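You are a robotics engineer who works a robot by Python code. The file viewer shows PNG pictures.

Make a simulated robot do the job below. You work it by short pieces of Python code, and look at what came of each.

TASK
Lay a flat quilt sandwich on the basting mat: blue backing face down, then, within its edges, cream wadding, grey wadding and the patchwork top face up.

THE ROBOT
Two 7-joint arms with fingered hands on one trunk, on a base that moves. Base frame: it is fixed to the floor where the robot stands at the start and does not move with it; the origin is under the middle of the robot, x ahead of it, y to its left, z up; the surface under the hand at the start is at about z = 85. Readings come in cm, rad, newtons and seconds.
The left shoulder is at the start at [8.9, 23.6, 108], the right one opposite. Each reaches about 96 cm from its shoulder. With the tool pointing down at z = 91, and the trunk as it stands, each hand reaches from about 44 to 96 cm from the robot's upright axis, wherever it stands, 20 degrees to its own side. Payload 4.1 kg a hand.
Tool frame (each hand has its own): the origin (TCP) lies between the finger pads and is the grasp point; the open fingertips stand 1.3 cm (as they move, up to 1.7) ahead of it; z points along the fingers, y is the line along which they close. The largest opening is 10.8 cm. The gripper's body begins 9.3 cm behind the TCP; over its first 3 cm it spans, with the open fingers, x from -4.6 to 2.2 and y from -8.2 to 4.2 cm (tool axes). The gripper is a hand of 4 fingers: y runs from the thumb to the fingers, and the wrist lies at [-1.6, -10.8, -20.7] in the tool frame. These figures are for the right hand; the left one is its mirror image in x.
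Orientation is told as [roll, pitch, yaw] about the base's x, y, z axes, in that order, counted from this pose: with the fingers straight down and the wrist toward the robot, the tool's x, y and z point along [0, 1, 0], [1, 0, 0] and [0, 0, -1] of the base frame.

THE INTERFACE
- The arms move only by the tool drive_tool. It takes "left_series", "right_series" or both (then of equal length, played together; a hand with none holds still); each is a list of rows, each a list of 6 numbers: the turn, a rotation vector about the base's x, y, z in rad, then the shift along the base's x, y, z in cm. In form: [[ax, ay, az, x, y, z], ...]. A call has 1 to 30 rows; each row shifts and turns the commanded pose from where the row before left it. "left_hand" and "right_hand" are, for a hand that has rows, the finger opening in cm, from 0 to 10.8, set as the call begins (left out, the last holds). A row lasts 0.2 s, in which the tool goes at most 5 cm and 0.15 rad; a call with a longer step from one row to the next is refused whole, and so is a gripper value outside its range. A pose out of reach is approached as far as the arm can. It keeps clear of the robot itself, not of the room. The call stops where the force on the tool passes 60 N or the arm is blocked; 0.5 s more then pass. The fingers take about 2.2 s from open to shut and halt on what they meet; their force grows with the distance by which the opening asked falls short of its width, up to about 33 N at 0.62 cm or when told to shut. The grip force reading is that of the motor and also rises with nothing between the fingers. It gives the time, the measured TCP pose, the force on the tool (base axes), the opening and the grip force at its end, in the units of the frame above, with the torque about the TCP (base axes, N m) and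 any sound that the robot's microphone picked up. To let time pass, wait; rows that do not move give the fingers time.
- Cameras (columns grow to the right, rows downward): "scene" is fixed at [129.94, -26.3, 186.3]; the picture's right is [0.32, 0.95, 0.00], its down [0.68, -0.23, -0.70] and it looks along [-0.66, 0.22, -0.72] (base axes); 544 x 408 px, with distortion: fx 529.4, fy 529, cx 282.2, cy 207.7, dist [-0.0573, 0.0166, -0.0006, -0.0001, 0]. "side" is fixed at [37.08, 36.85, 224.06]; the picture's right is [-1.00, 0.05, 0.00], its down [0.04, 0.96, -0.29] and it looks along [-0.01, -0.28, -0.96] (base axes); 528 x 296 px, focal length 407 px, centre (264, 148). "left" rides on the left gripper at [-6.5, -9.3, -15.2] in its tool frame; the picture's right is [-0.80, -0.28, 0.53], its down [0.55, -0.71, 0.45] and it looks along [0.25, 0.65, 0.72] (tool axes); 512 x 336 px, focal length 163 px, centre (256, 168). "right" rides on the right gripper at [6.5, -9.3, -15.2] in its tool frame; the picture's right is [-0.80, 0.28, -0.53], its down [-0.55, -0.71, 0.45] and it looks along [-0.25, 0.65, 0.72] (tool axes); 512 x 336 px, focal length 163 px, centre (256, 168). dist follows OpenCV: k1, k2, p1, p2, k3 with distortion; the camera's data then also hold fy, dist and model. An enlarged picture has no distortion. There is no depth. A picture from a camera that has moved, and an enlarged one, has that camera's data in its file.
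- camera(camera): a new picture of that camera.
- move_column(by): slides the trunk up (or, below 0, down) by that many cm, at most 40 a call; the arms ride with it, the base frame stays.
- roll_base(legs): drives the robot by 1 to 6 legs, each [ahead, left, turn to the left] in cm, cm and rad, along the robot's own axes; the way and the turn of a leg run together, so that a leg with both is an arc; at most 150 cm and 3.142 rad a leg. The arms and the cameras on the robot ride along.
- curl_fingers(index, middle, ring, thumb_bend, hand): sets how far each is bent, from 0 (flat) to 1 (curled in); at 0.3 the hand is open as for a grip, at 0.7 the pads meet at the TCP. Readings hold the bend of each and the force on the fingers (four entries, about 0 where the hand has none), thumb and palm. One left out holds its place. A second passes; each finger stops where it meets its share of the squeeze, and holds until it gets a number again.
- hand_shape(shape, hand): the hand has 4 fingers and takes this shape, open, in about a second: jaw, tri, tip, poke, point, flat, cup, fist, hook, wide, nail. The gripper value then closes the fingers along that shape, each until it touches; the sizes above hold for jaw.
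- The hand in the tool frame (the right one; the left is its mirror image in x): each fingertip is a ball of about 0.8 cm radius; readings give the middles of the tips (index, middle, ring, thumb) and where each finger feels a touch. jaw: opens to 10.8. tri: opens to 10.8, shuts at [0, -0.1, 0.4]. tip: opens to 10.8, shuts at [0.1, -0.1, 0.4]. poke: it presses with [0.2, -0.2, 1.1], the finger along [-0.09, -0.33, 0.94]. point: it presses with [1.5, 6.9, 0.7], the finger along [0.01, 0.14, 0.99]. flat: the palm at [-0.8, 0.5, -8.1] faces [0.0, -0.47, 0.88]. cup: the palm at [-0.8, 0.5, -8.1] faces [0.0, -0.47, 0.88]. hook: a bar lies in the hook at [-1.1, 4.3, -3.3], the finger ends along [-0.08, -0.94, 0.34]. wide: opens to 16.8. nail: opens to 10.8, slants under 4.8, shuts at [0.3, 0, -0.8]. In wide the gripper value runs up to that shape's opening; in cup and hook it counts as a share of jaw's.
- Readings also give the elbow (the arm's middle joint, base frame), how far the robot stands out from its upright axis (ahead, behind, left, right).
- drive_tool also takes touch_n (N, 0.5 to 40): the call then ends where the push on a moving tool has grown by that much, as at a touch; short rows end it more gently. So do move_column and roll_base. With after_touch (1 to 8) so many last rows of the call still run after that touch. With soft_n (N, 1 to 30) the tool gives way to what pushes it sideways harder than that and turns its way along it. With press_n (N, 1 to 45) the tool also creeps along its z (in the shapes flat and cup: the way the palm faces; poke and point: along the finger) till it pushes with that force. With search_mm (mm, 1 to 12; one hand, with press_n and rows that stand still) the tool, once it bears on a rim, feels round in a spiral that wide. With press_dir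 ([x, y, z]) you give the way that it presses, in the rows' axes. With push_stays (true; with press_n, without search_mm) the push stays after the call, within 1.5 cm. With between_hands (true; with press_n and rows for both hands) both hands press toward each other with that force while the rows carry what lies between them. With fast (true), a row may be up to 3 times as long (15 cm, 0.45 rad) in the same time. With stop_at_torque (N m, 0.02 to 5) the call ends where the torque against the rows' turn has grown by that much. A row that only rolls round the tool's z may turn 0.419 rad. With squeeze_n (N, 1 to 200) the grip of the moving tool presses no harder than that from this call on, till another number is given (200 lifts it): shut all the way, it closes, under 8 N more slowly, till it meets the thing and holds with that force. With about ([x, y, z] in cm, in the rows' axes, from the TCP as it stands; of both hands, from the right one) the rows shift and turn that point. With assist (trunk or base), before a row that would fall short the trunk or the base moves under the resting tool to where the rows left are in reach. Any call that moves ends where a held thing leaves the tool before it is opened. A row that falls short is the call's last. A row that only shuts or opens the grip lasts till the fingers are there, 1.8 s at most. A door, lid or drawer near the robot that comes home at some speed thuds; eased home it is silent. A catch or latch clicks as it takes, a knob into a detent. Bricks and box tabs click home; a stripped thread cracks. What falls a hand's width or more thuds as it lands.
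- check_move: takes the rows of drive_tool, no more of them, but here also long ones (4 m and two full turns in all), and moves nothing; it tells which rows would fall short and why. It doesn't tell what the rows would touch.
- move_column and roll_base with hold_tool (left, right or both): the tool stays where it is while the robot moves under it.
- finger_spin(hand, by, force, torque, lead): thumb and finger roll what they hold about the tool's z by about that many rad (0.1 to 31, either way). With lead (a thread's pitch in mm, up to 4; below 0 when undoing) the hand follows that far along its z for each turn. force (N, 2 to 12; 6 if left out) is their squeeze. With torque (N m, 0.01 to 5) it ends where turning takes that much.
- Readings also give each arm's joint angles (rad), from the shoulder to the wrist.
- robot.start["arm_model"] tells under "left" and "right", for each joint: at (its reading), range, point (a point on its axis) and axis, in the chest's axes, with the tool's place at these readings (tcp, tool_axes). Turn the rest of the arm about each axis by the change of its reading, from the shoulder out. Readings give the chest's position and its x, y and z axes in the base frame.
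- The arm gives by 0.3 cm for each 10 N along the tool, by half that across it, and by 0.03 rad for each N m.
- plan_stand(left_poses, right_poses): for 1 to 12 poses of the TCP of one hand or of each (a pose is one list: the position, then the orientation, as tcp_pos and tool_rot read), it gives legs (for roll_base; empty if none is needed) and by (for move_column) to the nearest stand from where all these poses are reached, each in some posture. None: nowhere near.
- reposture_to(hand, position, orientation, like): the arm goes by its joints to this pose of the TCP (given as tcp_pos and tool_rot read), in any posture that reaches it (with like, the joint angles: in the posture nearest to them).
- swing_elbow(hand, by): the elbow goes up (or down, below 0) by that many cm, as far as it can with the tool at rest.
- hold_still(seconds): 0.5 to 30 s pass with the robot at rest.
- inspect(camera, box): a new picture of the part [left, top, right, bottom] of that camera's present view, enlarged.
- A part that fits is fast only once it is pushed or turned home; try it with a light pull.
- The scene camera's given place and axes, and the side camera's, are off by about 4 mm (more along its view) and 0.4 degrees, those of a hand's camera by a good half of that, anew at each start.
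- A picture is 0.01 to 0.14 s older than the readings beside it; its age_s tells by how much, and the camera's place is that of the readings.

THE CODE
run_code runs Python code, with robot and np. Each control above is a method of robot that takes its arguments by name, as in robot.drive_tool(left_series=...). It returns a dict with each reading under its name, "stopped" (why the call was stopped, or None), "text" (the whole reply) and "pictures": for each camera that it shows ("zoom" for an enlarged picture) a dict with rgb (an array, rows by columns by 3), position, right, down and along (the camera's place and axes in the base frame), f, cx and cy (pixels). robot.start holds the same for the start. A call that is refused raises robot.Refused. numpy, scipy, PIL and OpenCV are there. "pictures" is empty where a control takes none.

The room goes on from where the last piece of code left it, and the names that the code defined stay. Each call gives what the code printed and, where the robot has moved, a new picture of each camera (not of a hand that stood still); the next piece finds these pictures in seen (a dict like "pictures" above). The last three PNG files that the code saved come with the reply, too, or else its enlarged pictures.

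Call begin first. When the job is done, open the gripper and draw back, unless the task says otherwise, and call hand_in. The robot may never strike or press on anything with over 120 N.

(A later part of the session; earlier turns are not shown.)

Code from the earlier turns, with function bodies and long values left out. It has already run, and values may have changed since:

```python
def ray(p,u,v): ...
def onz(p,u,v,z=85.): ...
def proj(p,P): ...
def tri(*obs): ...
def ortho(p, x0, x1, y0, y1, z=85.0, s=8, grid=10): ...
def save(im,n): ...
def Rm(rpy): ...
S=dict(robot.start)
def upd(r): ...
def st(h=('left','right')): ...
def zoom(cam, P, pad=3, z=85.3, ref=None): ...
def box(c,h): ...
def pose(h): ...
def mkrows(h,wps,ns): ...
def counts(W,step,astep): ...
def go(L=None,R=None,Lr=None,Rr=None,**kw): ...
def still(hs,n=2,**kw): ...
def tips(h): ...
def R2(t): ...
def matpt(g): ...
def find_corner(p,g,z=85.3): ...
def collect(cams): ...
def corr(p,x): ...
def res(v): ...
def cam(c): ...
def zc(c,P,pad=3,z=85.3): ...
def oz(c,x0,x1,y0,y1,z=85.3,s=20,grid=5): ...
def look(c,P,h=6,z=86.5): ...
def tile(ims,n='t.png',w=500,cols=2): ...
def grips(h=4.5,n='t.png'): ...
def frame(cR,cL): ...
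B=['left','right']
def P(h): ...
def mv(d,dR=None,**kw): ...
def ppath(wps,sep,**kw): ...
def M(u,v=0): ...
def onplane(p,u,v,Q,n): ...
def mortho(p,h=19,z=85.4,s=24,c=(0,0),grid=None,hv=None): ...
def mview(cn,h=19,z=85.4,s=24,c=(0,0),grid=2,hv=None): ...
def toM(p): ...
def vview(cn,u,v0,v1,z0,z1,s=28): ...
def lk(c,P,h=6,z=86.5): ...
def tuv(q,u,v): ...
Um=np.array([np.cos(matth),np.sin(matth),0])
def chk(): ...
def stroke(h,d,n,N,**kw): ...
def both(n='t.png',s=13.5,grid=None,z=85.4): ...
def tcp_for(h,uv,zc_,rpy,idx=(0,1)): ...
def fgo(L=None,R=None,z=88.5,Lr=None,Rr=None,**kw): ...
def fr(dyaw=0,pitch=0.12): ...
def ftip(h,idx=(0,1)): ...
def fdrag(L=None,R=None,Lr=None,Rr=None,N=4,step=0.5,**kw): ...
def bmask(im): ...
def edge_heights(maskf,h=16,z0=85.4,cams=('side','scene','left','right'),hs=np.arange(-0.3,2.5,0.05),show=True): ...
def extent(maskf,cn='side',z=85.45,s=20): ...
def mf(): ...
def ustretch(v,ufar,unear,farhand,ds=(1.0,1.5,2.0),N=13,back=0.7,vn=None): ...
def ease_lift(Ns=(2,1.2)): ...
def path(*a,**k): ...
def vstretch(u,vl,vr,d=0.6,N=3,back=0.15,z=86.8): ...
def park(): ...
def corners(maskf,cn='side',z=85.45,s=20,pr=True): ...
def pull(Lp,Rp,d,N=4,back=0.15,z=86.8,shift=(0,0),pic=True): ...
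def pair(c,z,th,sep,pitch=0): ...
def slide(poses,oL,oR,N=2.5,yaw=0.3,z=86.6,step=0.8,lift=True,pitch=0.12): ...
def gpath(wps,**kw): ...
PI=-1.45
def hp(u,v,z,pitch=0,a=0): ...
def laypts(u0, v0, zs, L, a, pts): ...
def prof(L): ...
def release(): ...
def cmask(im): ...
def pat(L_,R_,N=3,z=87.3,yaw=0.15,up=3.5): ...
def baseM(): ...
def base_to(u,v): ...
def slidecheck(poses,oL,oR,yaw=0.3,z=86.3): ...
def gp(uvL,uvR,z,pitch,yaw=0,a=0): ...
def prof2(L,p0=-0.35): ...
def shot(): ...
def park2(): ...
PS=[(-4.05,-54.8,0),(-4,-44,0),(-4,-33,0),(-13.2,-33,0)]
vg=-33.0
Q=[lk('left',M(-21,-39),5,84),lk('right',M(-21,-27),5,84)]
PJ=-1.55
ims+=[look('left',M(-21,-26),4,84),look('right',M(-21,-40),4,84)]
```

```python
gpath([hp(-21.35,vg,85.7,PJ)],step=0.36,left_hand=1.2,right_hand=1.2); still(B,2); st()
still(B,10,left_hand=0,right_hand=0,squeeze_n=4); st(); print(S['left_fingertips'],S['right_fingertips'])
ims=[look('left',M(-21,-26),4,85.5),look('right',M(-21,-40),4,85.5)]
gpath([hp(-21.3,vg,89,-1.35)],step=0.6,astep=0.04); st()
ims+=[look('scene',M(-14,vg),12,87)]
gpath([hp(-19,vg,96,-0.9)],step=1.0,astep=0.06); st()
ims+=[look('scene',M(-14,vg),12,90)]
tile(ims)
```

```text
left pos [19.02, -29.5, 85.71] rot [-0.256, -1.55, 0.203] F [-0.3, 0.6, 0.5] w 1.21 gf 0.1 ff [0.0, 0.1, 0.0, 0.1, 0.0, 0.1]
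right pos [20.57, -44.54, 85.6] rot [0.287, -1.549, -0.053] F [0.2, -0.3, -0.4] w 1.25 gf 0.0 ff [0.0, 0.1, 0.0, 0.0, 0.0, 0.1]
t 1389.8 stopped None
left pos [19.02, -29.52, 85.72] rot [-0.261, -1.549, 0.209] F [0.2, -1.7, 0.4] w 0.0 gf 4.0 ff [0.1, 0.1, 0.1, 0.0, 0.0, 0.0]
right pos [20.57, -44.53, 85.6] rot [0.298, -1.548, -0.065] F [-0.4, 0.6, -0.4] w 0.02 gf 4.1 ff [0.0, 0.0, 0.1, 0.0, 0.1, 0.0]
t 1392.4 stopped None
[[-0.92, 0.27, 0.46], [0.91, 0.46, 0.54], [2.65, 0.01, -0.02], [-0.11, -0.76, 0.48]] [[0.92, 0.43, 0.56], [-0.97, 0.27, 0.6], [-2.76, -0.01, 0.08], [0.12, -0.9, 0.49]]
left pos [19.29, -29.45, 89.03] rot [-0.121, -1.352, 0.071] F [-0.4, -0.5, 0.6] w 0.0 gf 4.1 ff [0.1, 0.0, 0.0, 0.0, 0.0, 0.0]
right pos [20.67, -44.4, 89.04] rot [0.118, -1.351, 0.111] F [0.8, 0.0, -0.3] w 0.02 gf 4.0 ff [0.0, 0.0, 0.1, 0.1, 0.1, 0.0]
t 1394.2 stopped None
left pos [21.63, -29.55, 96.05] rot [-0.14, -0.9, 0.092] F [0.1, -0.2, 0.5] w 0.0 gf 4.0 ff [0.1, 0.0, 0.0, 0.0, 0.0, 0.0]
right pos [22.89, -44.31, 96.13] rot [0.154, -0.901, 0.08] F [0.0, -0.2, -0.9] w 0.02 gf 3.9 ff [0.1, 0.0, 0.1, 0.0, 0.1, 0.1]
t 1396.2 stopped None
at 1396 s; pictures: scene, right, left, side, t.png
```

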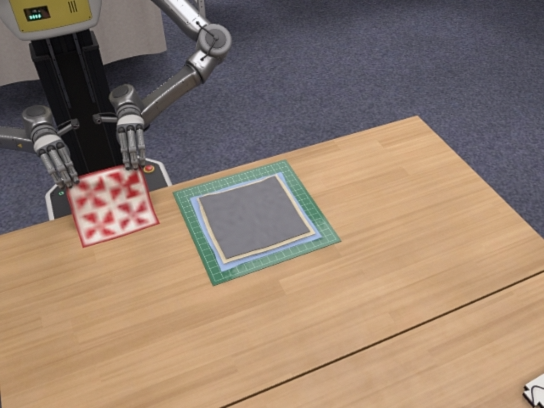

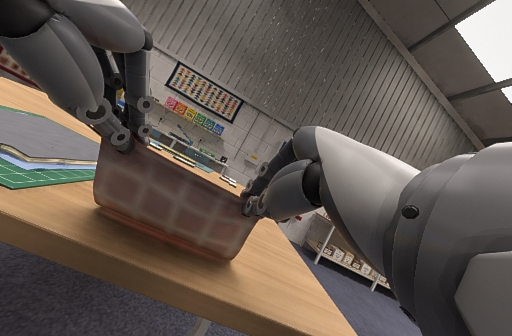

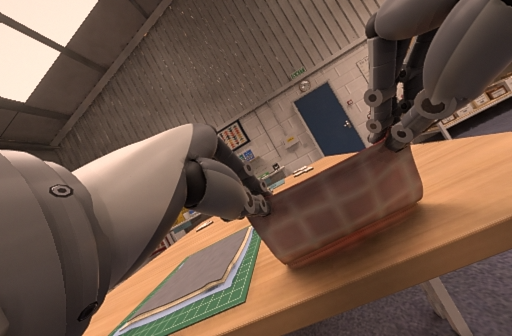

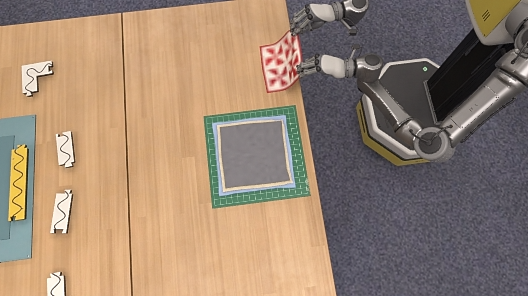

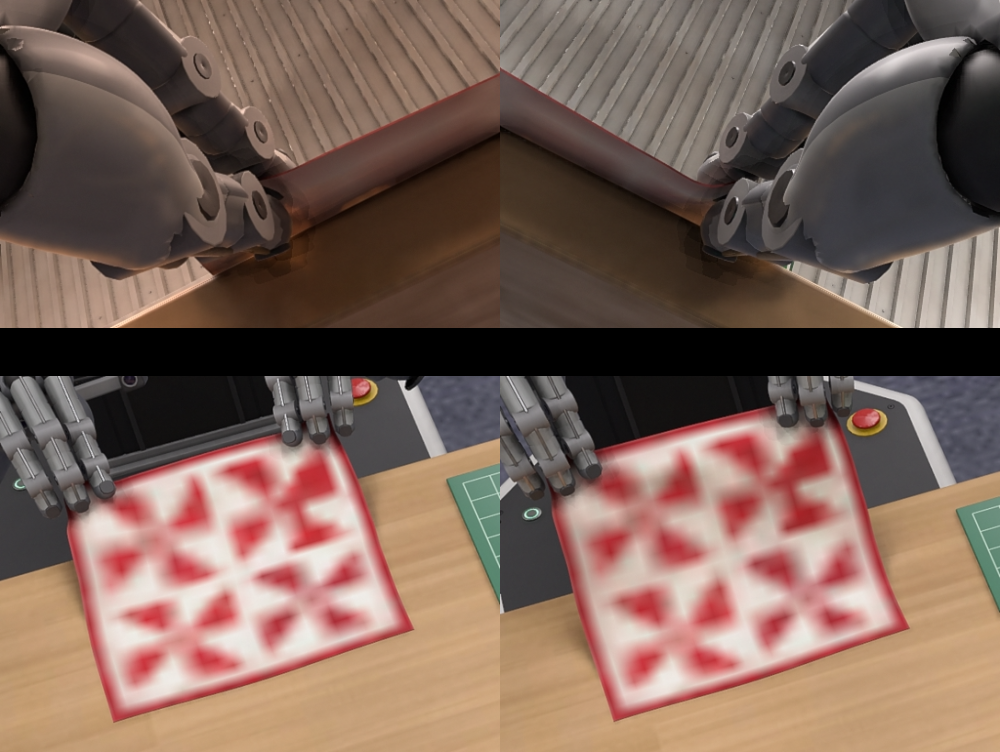

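```python
sep=14.85
gpath([hp(-14,vg,102,-0.4),hp(-10,vg,107,0)],step=1.0,astep=0.06); still(B,6); st()
base_to(-73,-17)
gpath([hp(12,vg,106,0)],step=1.0); still(B,15)
save(vview('scene',12,-46,-20,83,109,s=18),'b.png')
PT=[(-0.5,18.8,0),(1.2,18.1,0),(3.6,17.3,0),(6.0,15.5,0),(8.0,12.8,0),(10.4,9.5,-0.1),(13.7,6,-0.35),(16.1,3.7,-0.5),(17.1,2.6,-0.6)]
W=laypts(11.5,vg,85.1,18,0,PT)
ims=[]
def shot(c=(2,vg),z=85.15): ims.append(mview('scene',h=14,hv=14,c=c,z=z,s=12.5))
gpath(W[:1],step=0.4); still(B,5); shot()
for w in W[1:4]: gpath([w],step=0.4,astep=0.04); shot()
gpath(W[4:6],step=0.5,astep=0.04); shot()
for w in W[6:]: gpath([w],step=0.4,astep=0.04); shot()
tile(ims,w=350,cols=4); st()
```

```text
left pos [30.41, -28.6, 106.96] rot [-0.138, 0.001, 0.097] F [-0.3, -0.1, 0.0] w 0.0 gf 4.0 ff [0.1, 0.0, 0.0, 0.0, 0.0, 0.1]
right pos [31.81, -43.42, 106.76] rot [0.14, 0.004, 0.092] F [-0.6, 0.9, -1.1] w 0.02 gf 4.2 ff [0.0, 0.0, 0.0, 0.1, 0.1, 0.0]
t 1401.9 stopped None
base [-73. -17.] [-33.02, -25.84, 0.092] None
left pos [34.67, -28.02, 87.81] rot [-0.141, -0.604, 0.094] F [0.2, -1.1, 0.0] w 0.0 gf 3.7 ff [0.0, 0.0, 0.1, 0.0, 0.1, 0.0]
right pos [36.16, -43.15, 87.69] rot [0.134, -0.603, 0.089] F [-0.6, 1.7, -0.3] w 0.02 gf 3.8 ff [0.0, 0.0, 0.0, 0.0, 0.0, 0.0]
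t 1433.4 stopped None
at 1434 s; pictures: scene, right, left, side, b.png, t.png
```

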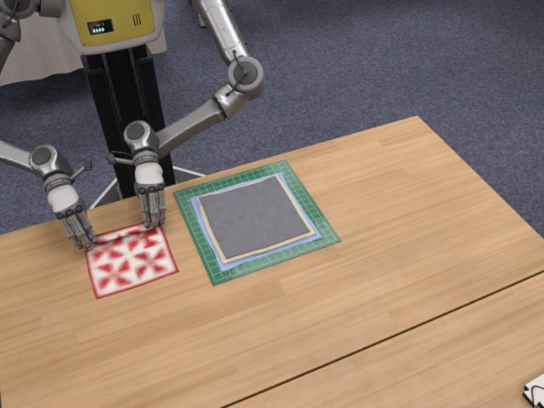

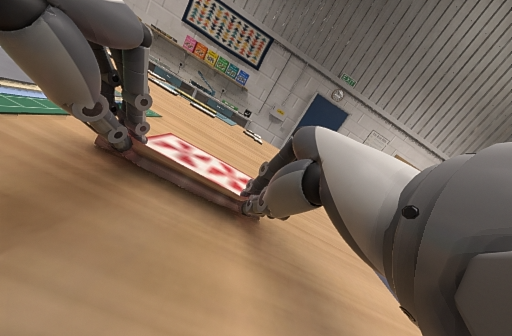

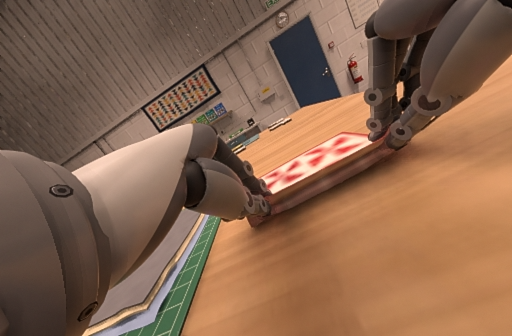

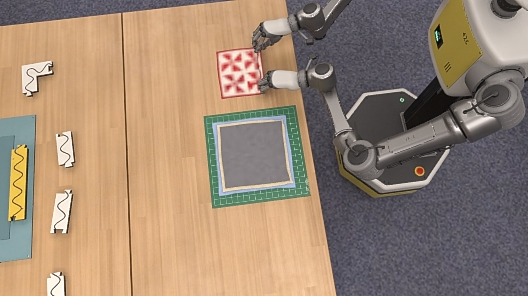

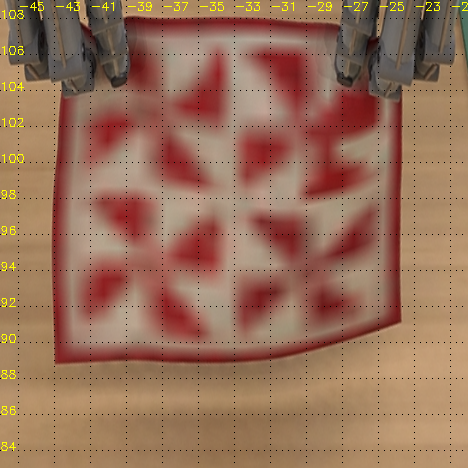

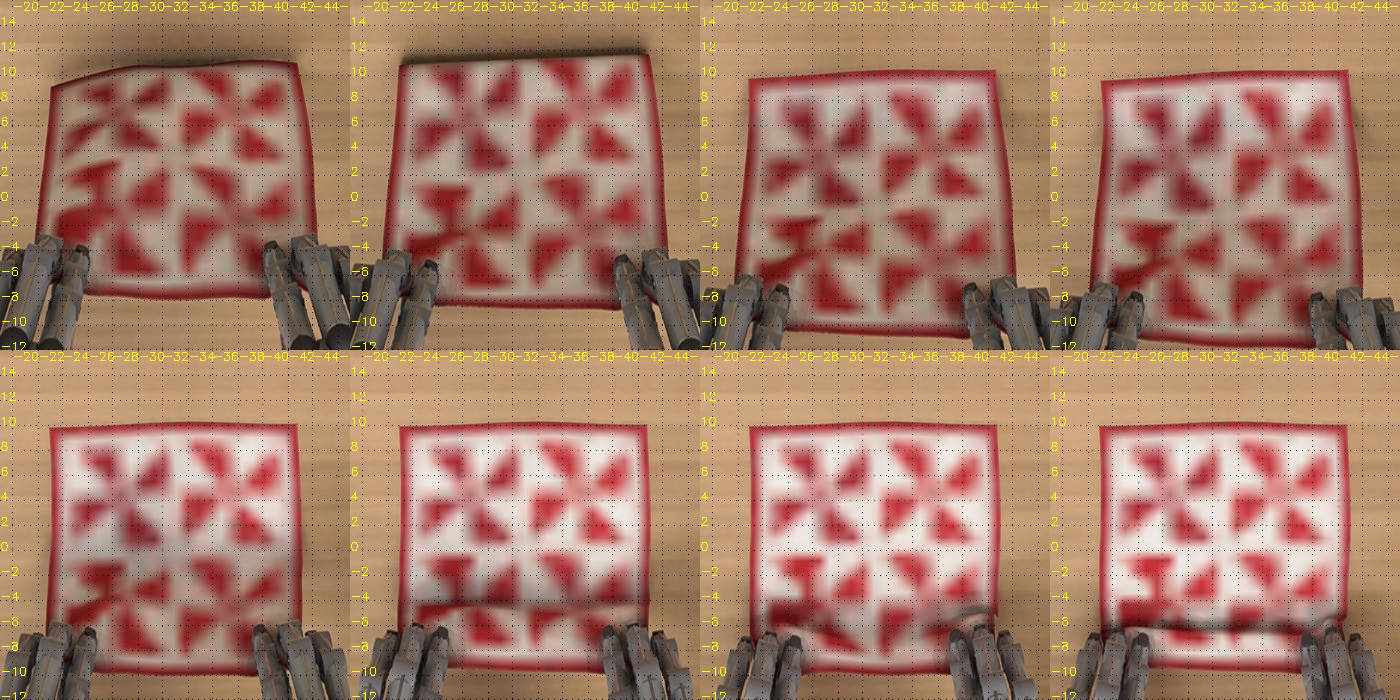

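```python
ims=[]
for u in (-6.6,-7.2,-7.8):
    gpath([hp(u,vg,87.7,-0.6)],step=0.3); ims.append(mview('scene',h=13,hv=13,c=(1,vg),z=85.15,s=17,grid=1))
tile(ims,w=442,cols=3)
```

```text
at 1441 s; pictures: scene, right, left, side, t.png
```

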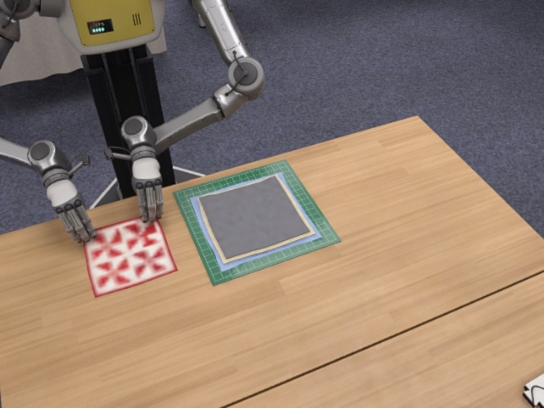

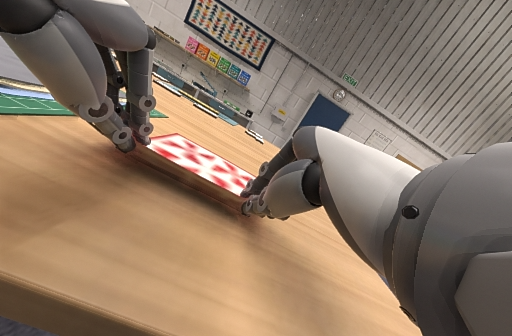

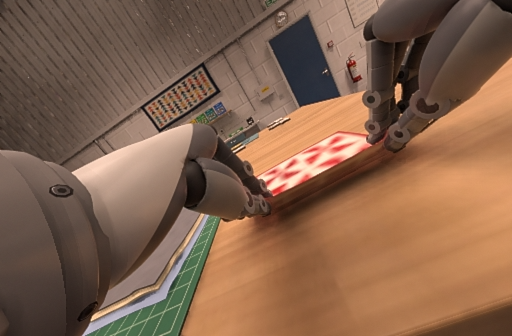

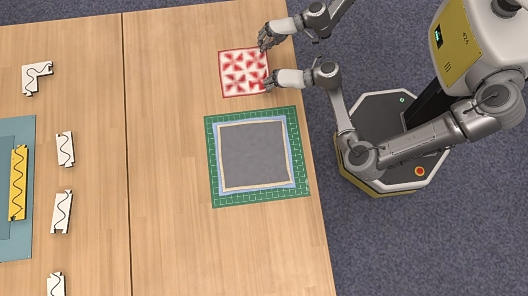

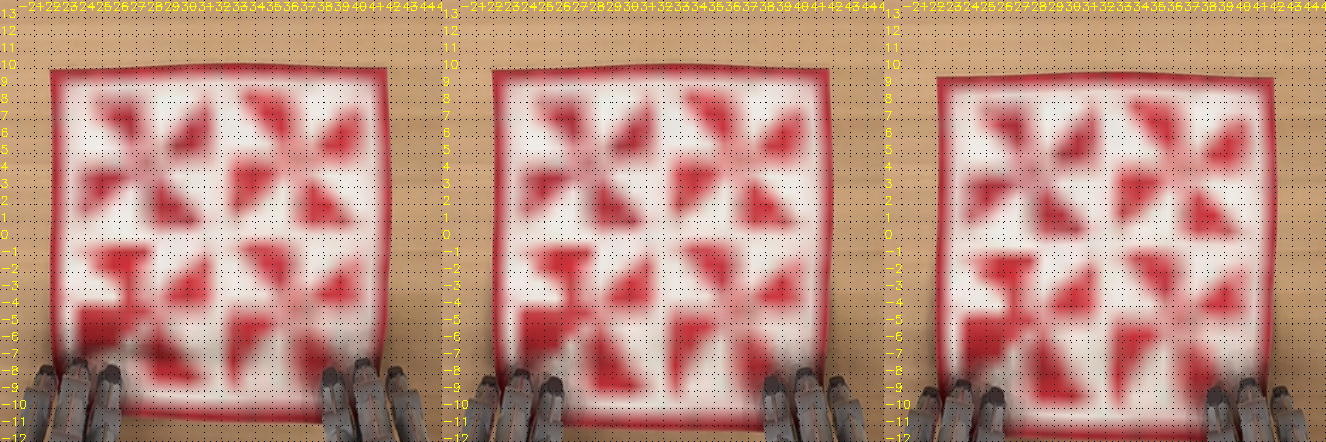

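```python
gpath([hp(-4,vg,92,-0.3),hp(2,vg,98.5,0),hp(6,vg,104,0),hp(8,vg,108,0)],step=0.9,astep=0.06)
base_to(-72,-6)
PT=[(-1.8,18.8,0),(-0.1,18.1,0),(2.3,17.3,0),(4.7,15.5,0),(7.2,12.8,0),(10.3,9.5,-0.1),(14.1,6,-0.35),(16.3,3.7,-0.5),(17.35,2.6,-0.6)]
aT=np.radians(-0.7)
W=laypts(10.8,-0.67,86.2,18,aT,PT)
gpath([hp(12.6,-0.67,107.5,0,aT)]+W,check=True)
gpath([hp(12.6,-0.67,107.5,0,aT)],step=0.9); still(B,15)
ims=[]
gpath(W[:1],step=0.4); still(B,5); shot((2,0),86.3)
for w in W[1:4]: gpath([w],step=0.4,astep=0.04); shot((2,0),86.3)
gpath(W[4:6],step=0.5,astep=0.04)
tile(ims,w=350,cols=4)
save(np.vstack([mview('side',h=7,hv=17,c=(9,0),z=86.3,s=30,grid=1),mview('scene',h=7,hv=17,c=(9,0),z=86.35,s=30,grid=1)]),'a.png')
```

```text
base [-71.9  -6.4] [-32.89, -15.17, 0.094] None
every row is in reach
left fingertips at the last pose, as now bent (base frame): [[31.7, 3.0, 88.7], [31.7, 4.9, 88.5], [31.1, 6.7, 88.5], [30.8, 3.8, 88.0]]
right fingertips at the last pose, as now bent (base frame): [[32.8, -9.6, 88.9], [33.0, -11.4, 88.4], [32.7, -13.3, 88.5], [31.8, -10.5, 88.0]]
at 1476 s; pictures: scene, right, left, side, t.png, a.png
```

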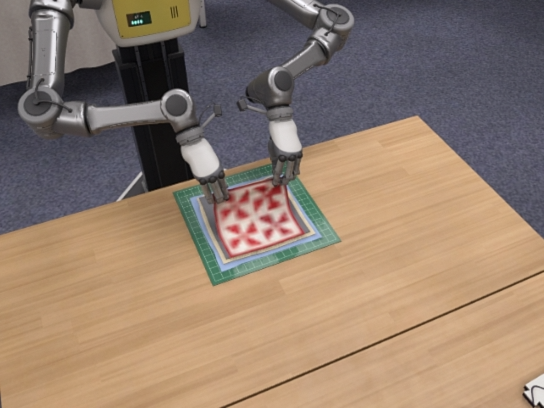

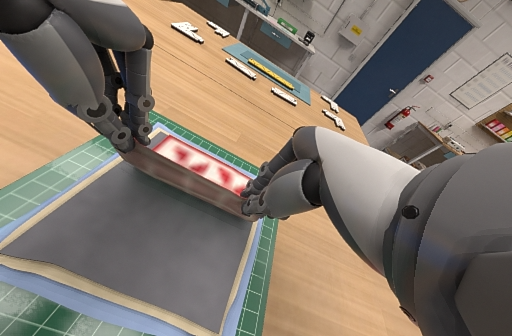

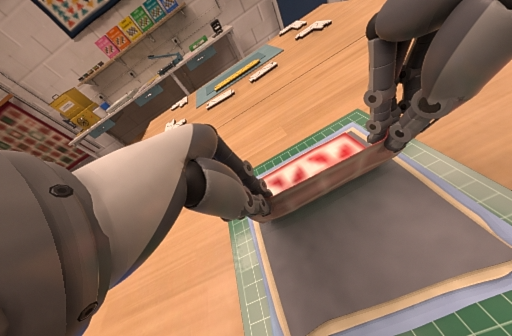

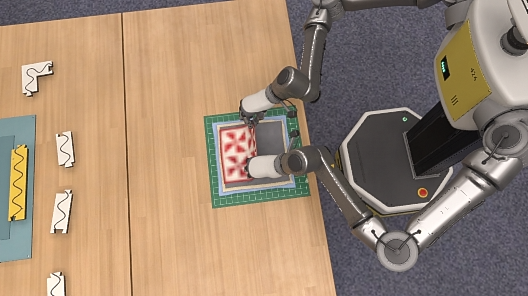

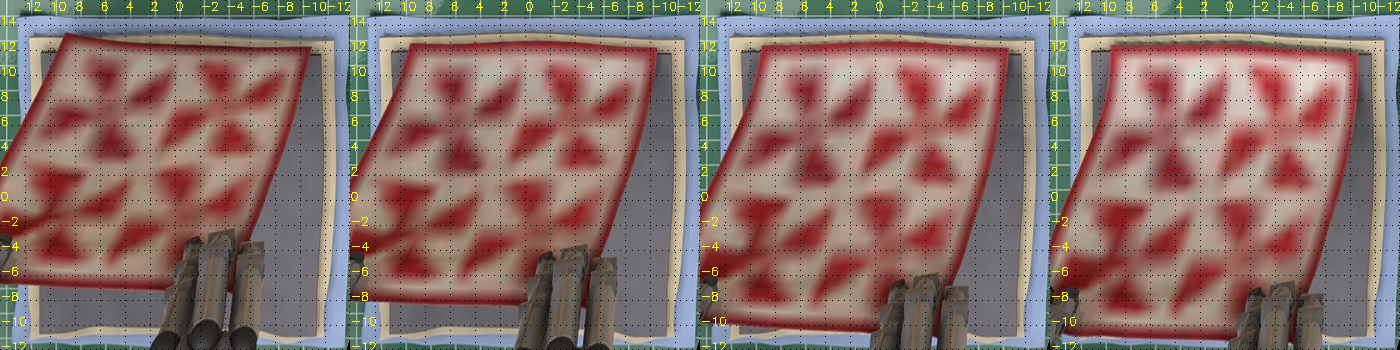

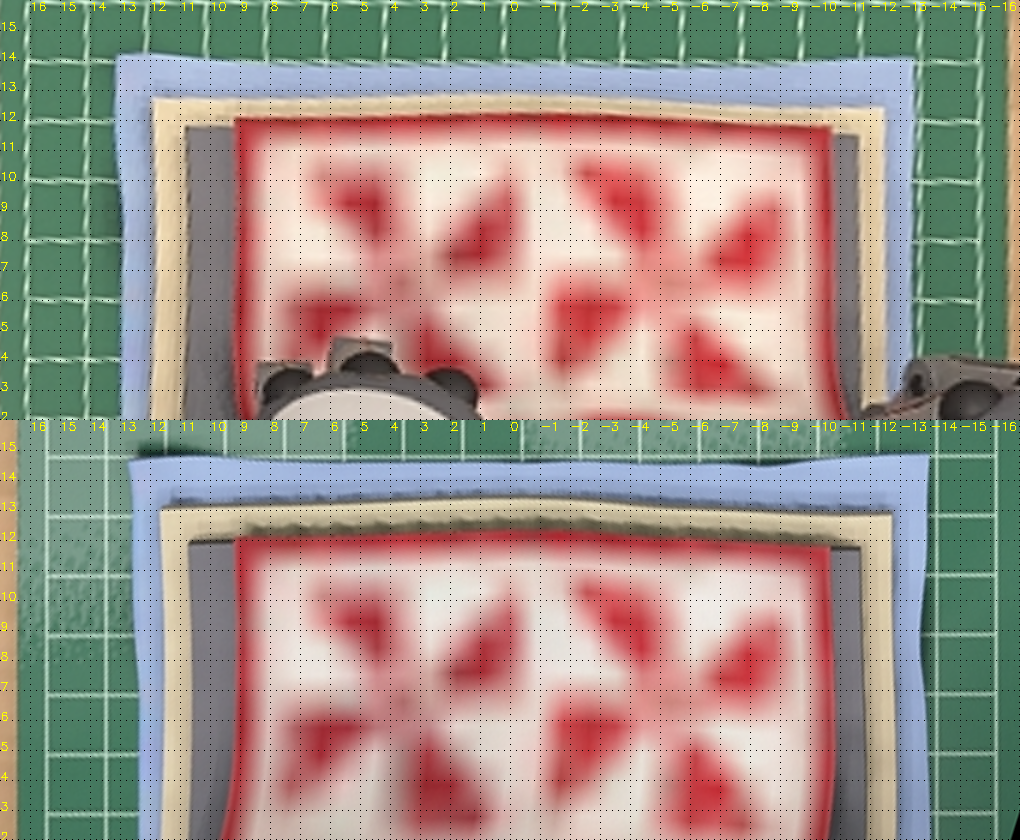

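```python
gpath([hp(4,-0.6,99,0,aT),hp(6.1,-0.6,101.7,0,aT),hp(8.5,-0.6,103.6,0,aT),hp(10.8,-0.6,104.8,0,aT),hp(11.15,-0.4,107,0,aT)],step=0.5,astep=0.05); still(B,15)
PT=[(-0.35,18.8,0),(1.35,18.1,0),(3.75,17.3,0),(6.1,15.5,0),(8.2,12.8,0),(10.6,9.5,-0.1),(14.1,6,-0.35),(16.3,3.7,-0.5),(17.35,2.6,-0.6)]
W=laypts(10.8,-0.4,86.2,18,aT,PT)
ims=[]
gpath(W[:1],step=0.4); still(B,5); shot((2,0),86.3)
for w in W[1:4]: gpath([w],step=0.4,astep=0.04); shot((2,0),86.3)
gpath(W[4:6],step=0.5,astep=0.04)
tile(ims,w=350,cols=4)
save(np.vstack([mview('side',h=7,hv=17,c=(9,0),z=86.3,s=30,grid=1),mview('scene',h=7,hv=17,c=(9,0),z=86.35,s=30,grid=1)]),'a.png')
```

```text
at 1500 s; pictures: scene, right, left, side, t.png, a.png
```

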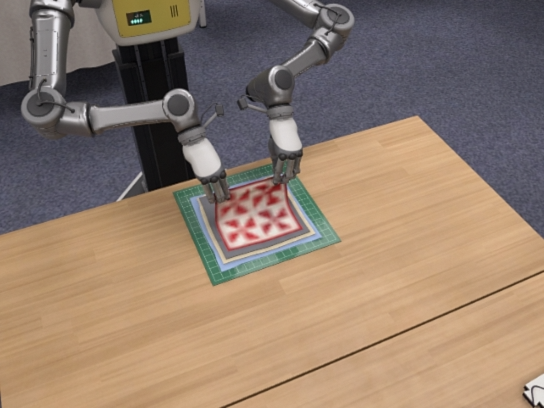

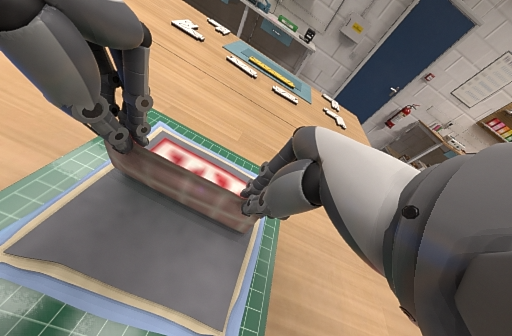

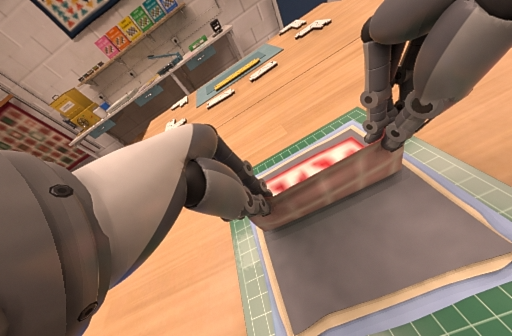

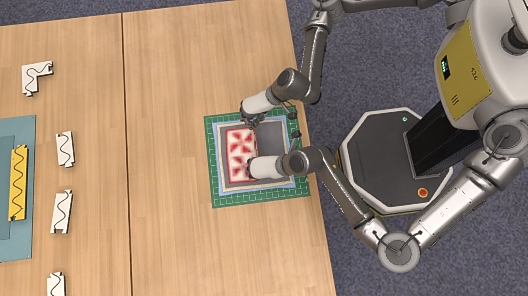

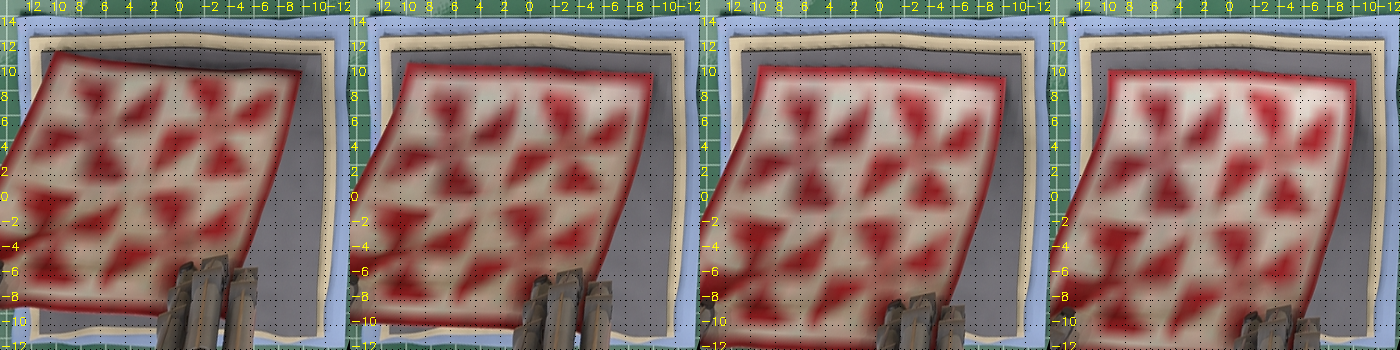

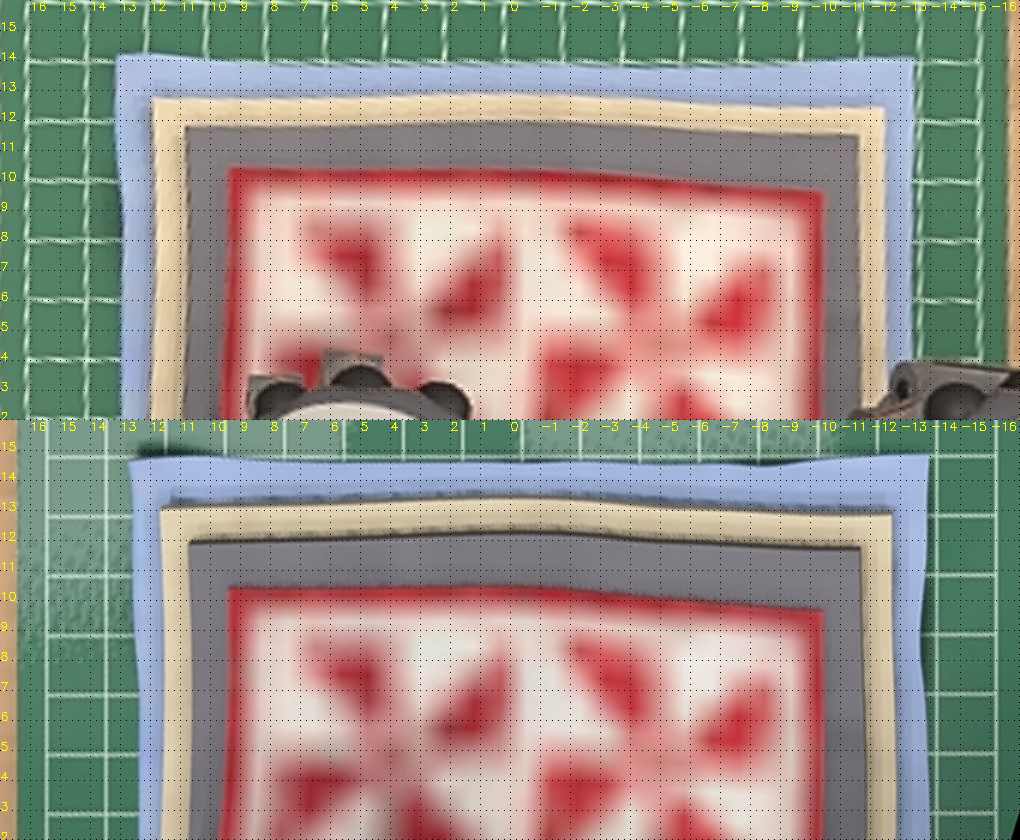

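```python
a2=np.radians(0.0)
gpath([hp(2.6,-0.3,99,0,aT),hp(4.7,-0.3,101.7,0,aT),hp(7,-0.3,103.6,0,aT),hp(9.6,-0.3,104.8,0,aT),hp(11.5,-0.35,107,0,a2)],step=0.5,astep=0.05); still(B,25)
W=laypts(11.15,-0.35,86.2,18,a2,PT[:4])+laypts(10.8,-0.45,86.2,18,aT,PT[4:])
ims=[]
gpath(W[:1],step=0.4); still(B,8); shot((2,0),86.3)
for w in W[1:4]: gpath([w],step=0.4,astep=0.04); shot((2,0),86.3)
gpath(W[4:6],step=0.5,astep=0.04)
tile(ims,w=350,cols=4)
save(np.vstack([mview('side',h=7,hv=17,c=(9,0),z=86.3,s=30,grid=1),mview('scene',h=7,hv=17,c=(9,0),z=86.35,s=30,grid=1)]),'a.png')
```

```text
at 1526 s; pictures: scene, side, t.png, a.png
```

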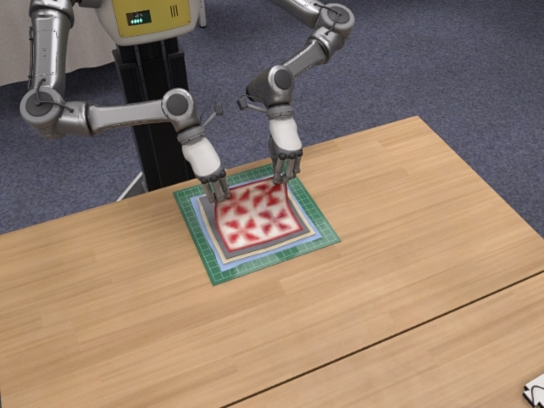

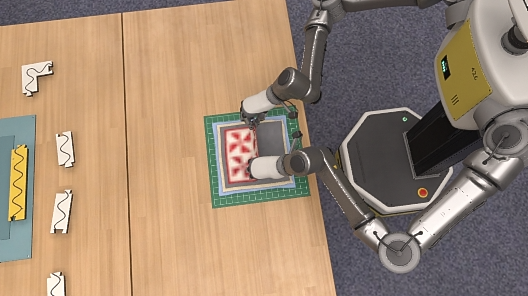

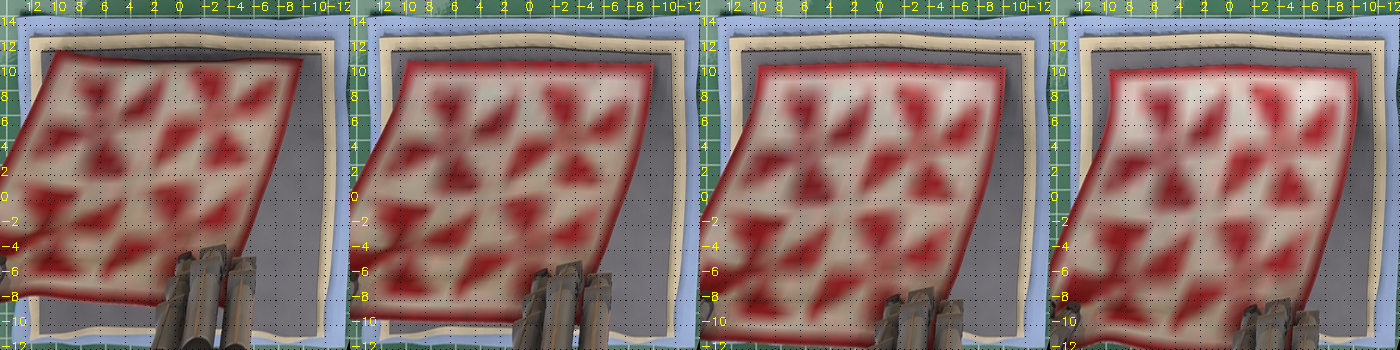

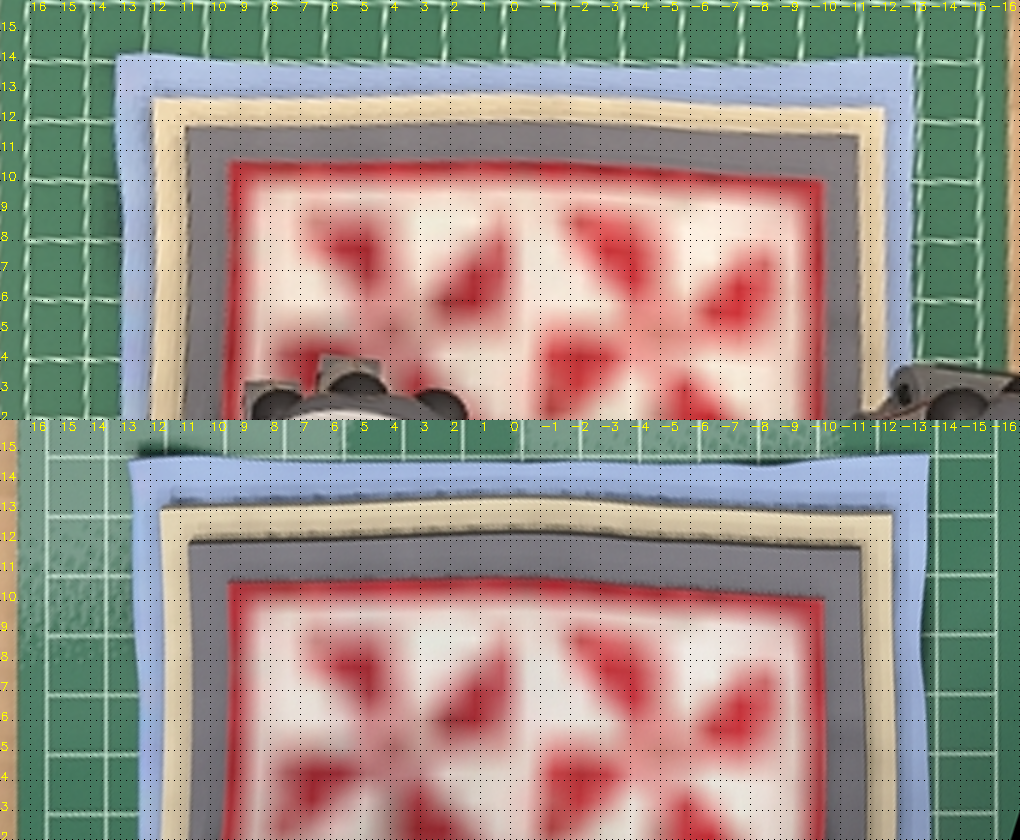

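```python
a3=np.radians(-1.6)
W=laypts(10.62,-0.65,86.2,18,a3,PT)
gpath(W[6:],step=0.35,astep=0.035); st()
save(np.hstack([mview('scene',h=16,hv=16,c=(0,0),z=86.3,s=21,grid=None),mview('side',h=16,hv=16,c=(0,0),z=86.3,s=21,grid=None)]),'a.png')
tile([look('left',M(-7,6),6,87),look('right',M(-7,-7),6,87)],w=512)
```

```text
left pos [30.99, 4.43, 88.82] rot [-0.14, -0.596, 0.062] F [-0.9, -0.6, 0.6] w 0.0 gf 4.6 ff [0.0, 0.1, 0.0, 0.0, 0.0, 0.0]
right pos [31.86, -10.3, 88.75] rot [0.133, -0.596, 0.062] F [-0.4, -0.7, 0.9] w 0.02 gf 4.1 ff [0.0, 0.0, 0.1, 0.1, 0.0, 0.0]
t 1532.9 stopped None
at 1533 s; pictures: scene, right, left, side, a.png, t.png
```

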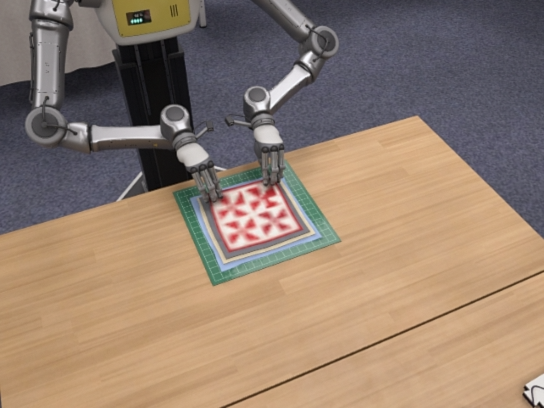

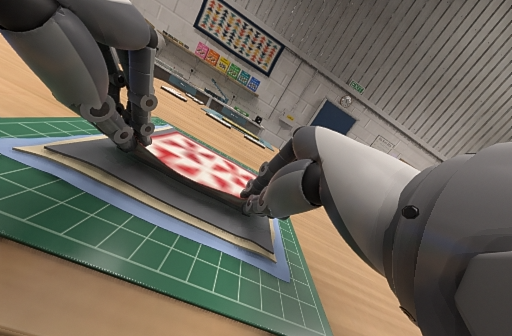

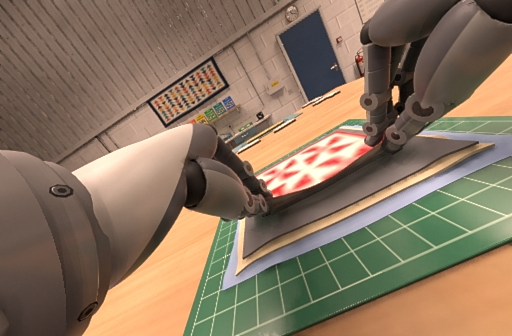

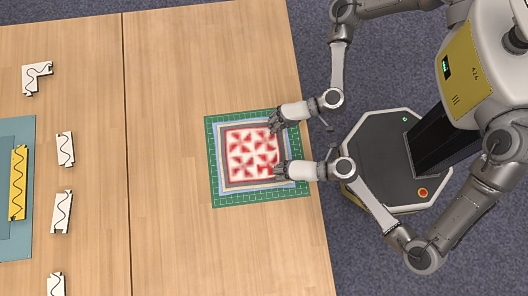

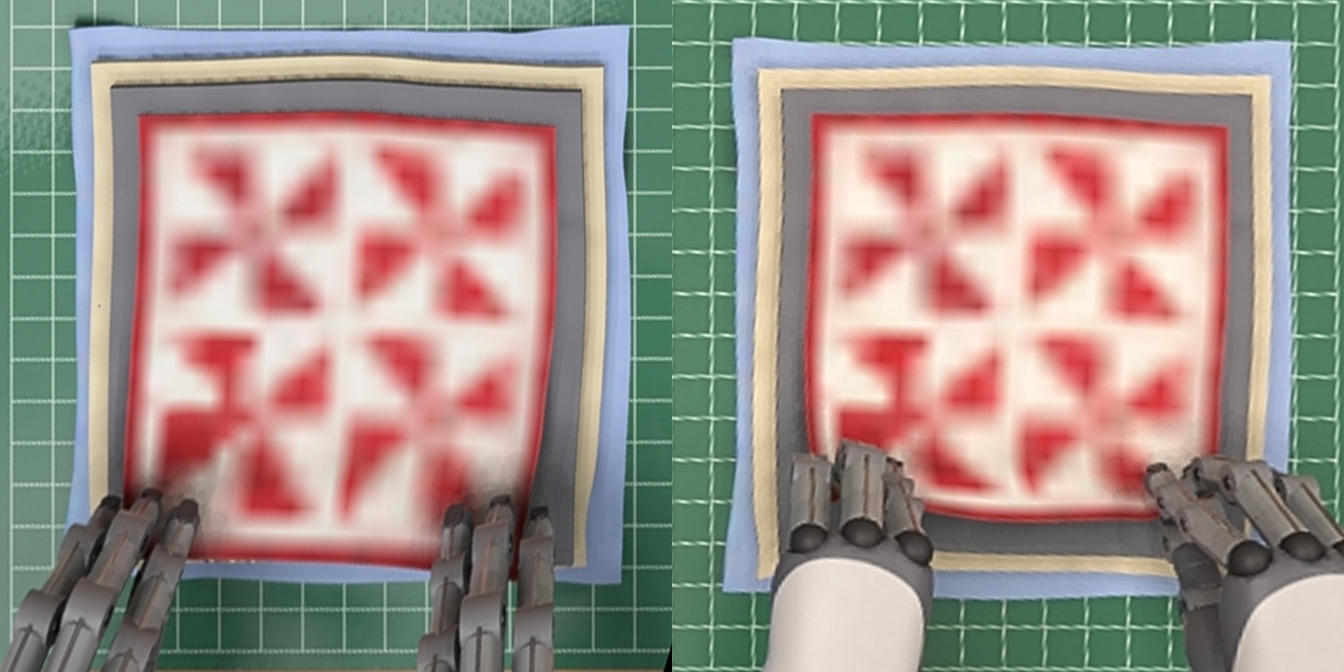

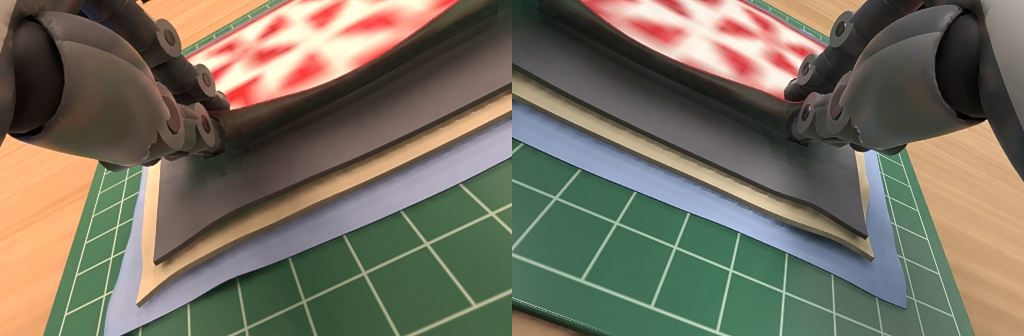

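```python
release()
mv(-5.0*Um+[0,0,1.0],step=0.8)
low=[look('left',M(-8,0),14,86),look('right',M(-8,0),14,86)]
mv(np.array([-3,0,10]),step=2)
for h in B: upd(robot.hand_shape(shape='jaw',hand=h))
park2()
both('a.png',s=18,z=86.2); tile(low,'b.png',w=512)
```

```text
left pos [30.94, 4.48, 89.16] rot [-0.141, -0.594, 0.059] F [0.3, -1.6, 0.2] w 2.11 gf 0.1 ff [0.1, 0.0, 0.0, 0.0, 0.1, 0.0]
right pos [31.67, -10.28, 89.08] rot [0.133, -0.596, 0.062] F [-0.3, -0.3, -0.1] w 1.86 gf 0.1 ff [0.1, 0.0, 0.0, 0.1, 0.0, 0.1]
t 1536.9 stopped None
[[33.09  3.77 89.97]
 [33.34  5.55 90.2 ]
 [33.06  7.44 90.21]
 [29.97  4.43 88.11]] [[ 33.35  -9.4   89.91]
 [ 33.58 -11.26  89.65]
 [ 33.63 -12.86  89.85]
 [ 30.7  -10.25  88.12]]
left pos [27.0, 4.06, 89.42] rot [-0.141, -0.594, 0.059] F [0.9, -0.1, 0.6] w 3.63 gf 0.0 ff [0.1, 0.0, 0.0, 0.0, 0.0, 0.0]
right pos [27.81, -10.72, 89.35] rot [0.133, -0.596, 0.062] F [0.5, -0.2, 1.2] w 3.42 gf 0.0 ff [0.0, 0.0, 0.0, 0.1, 0.0, 0.0]
t 1540.9 stopped None
at 1548 s; pictures: scene, right, left, side, t.png, a.png, b.png
```

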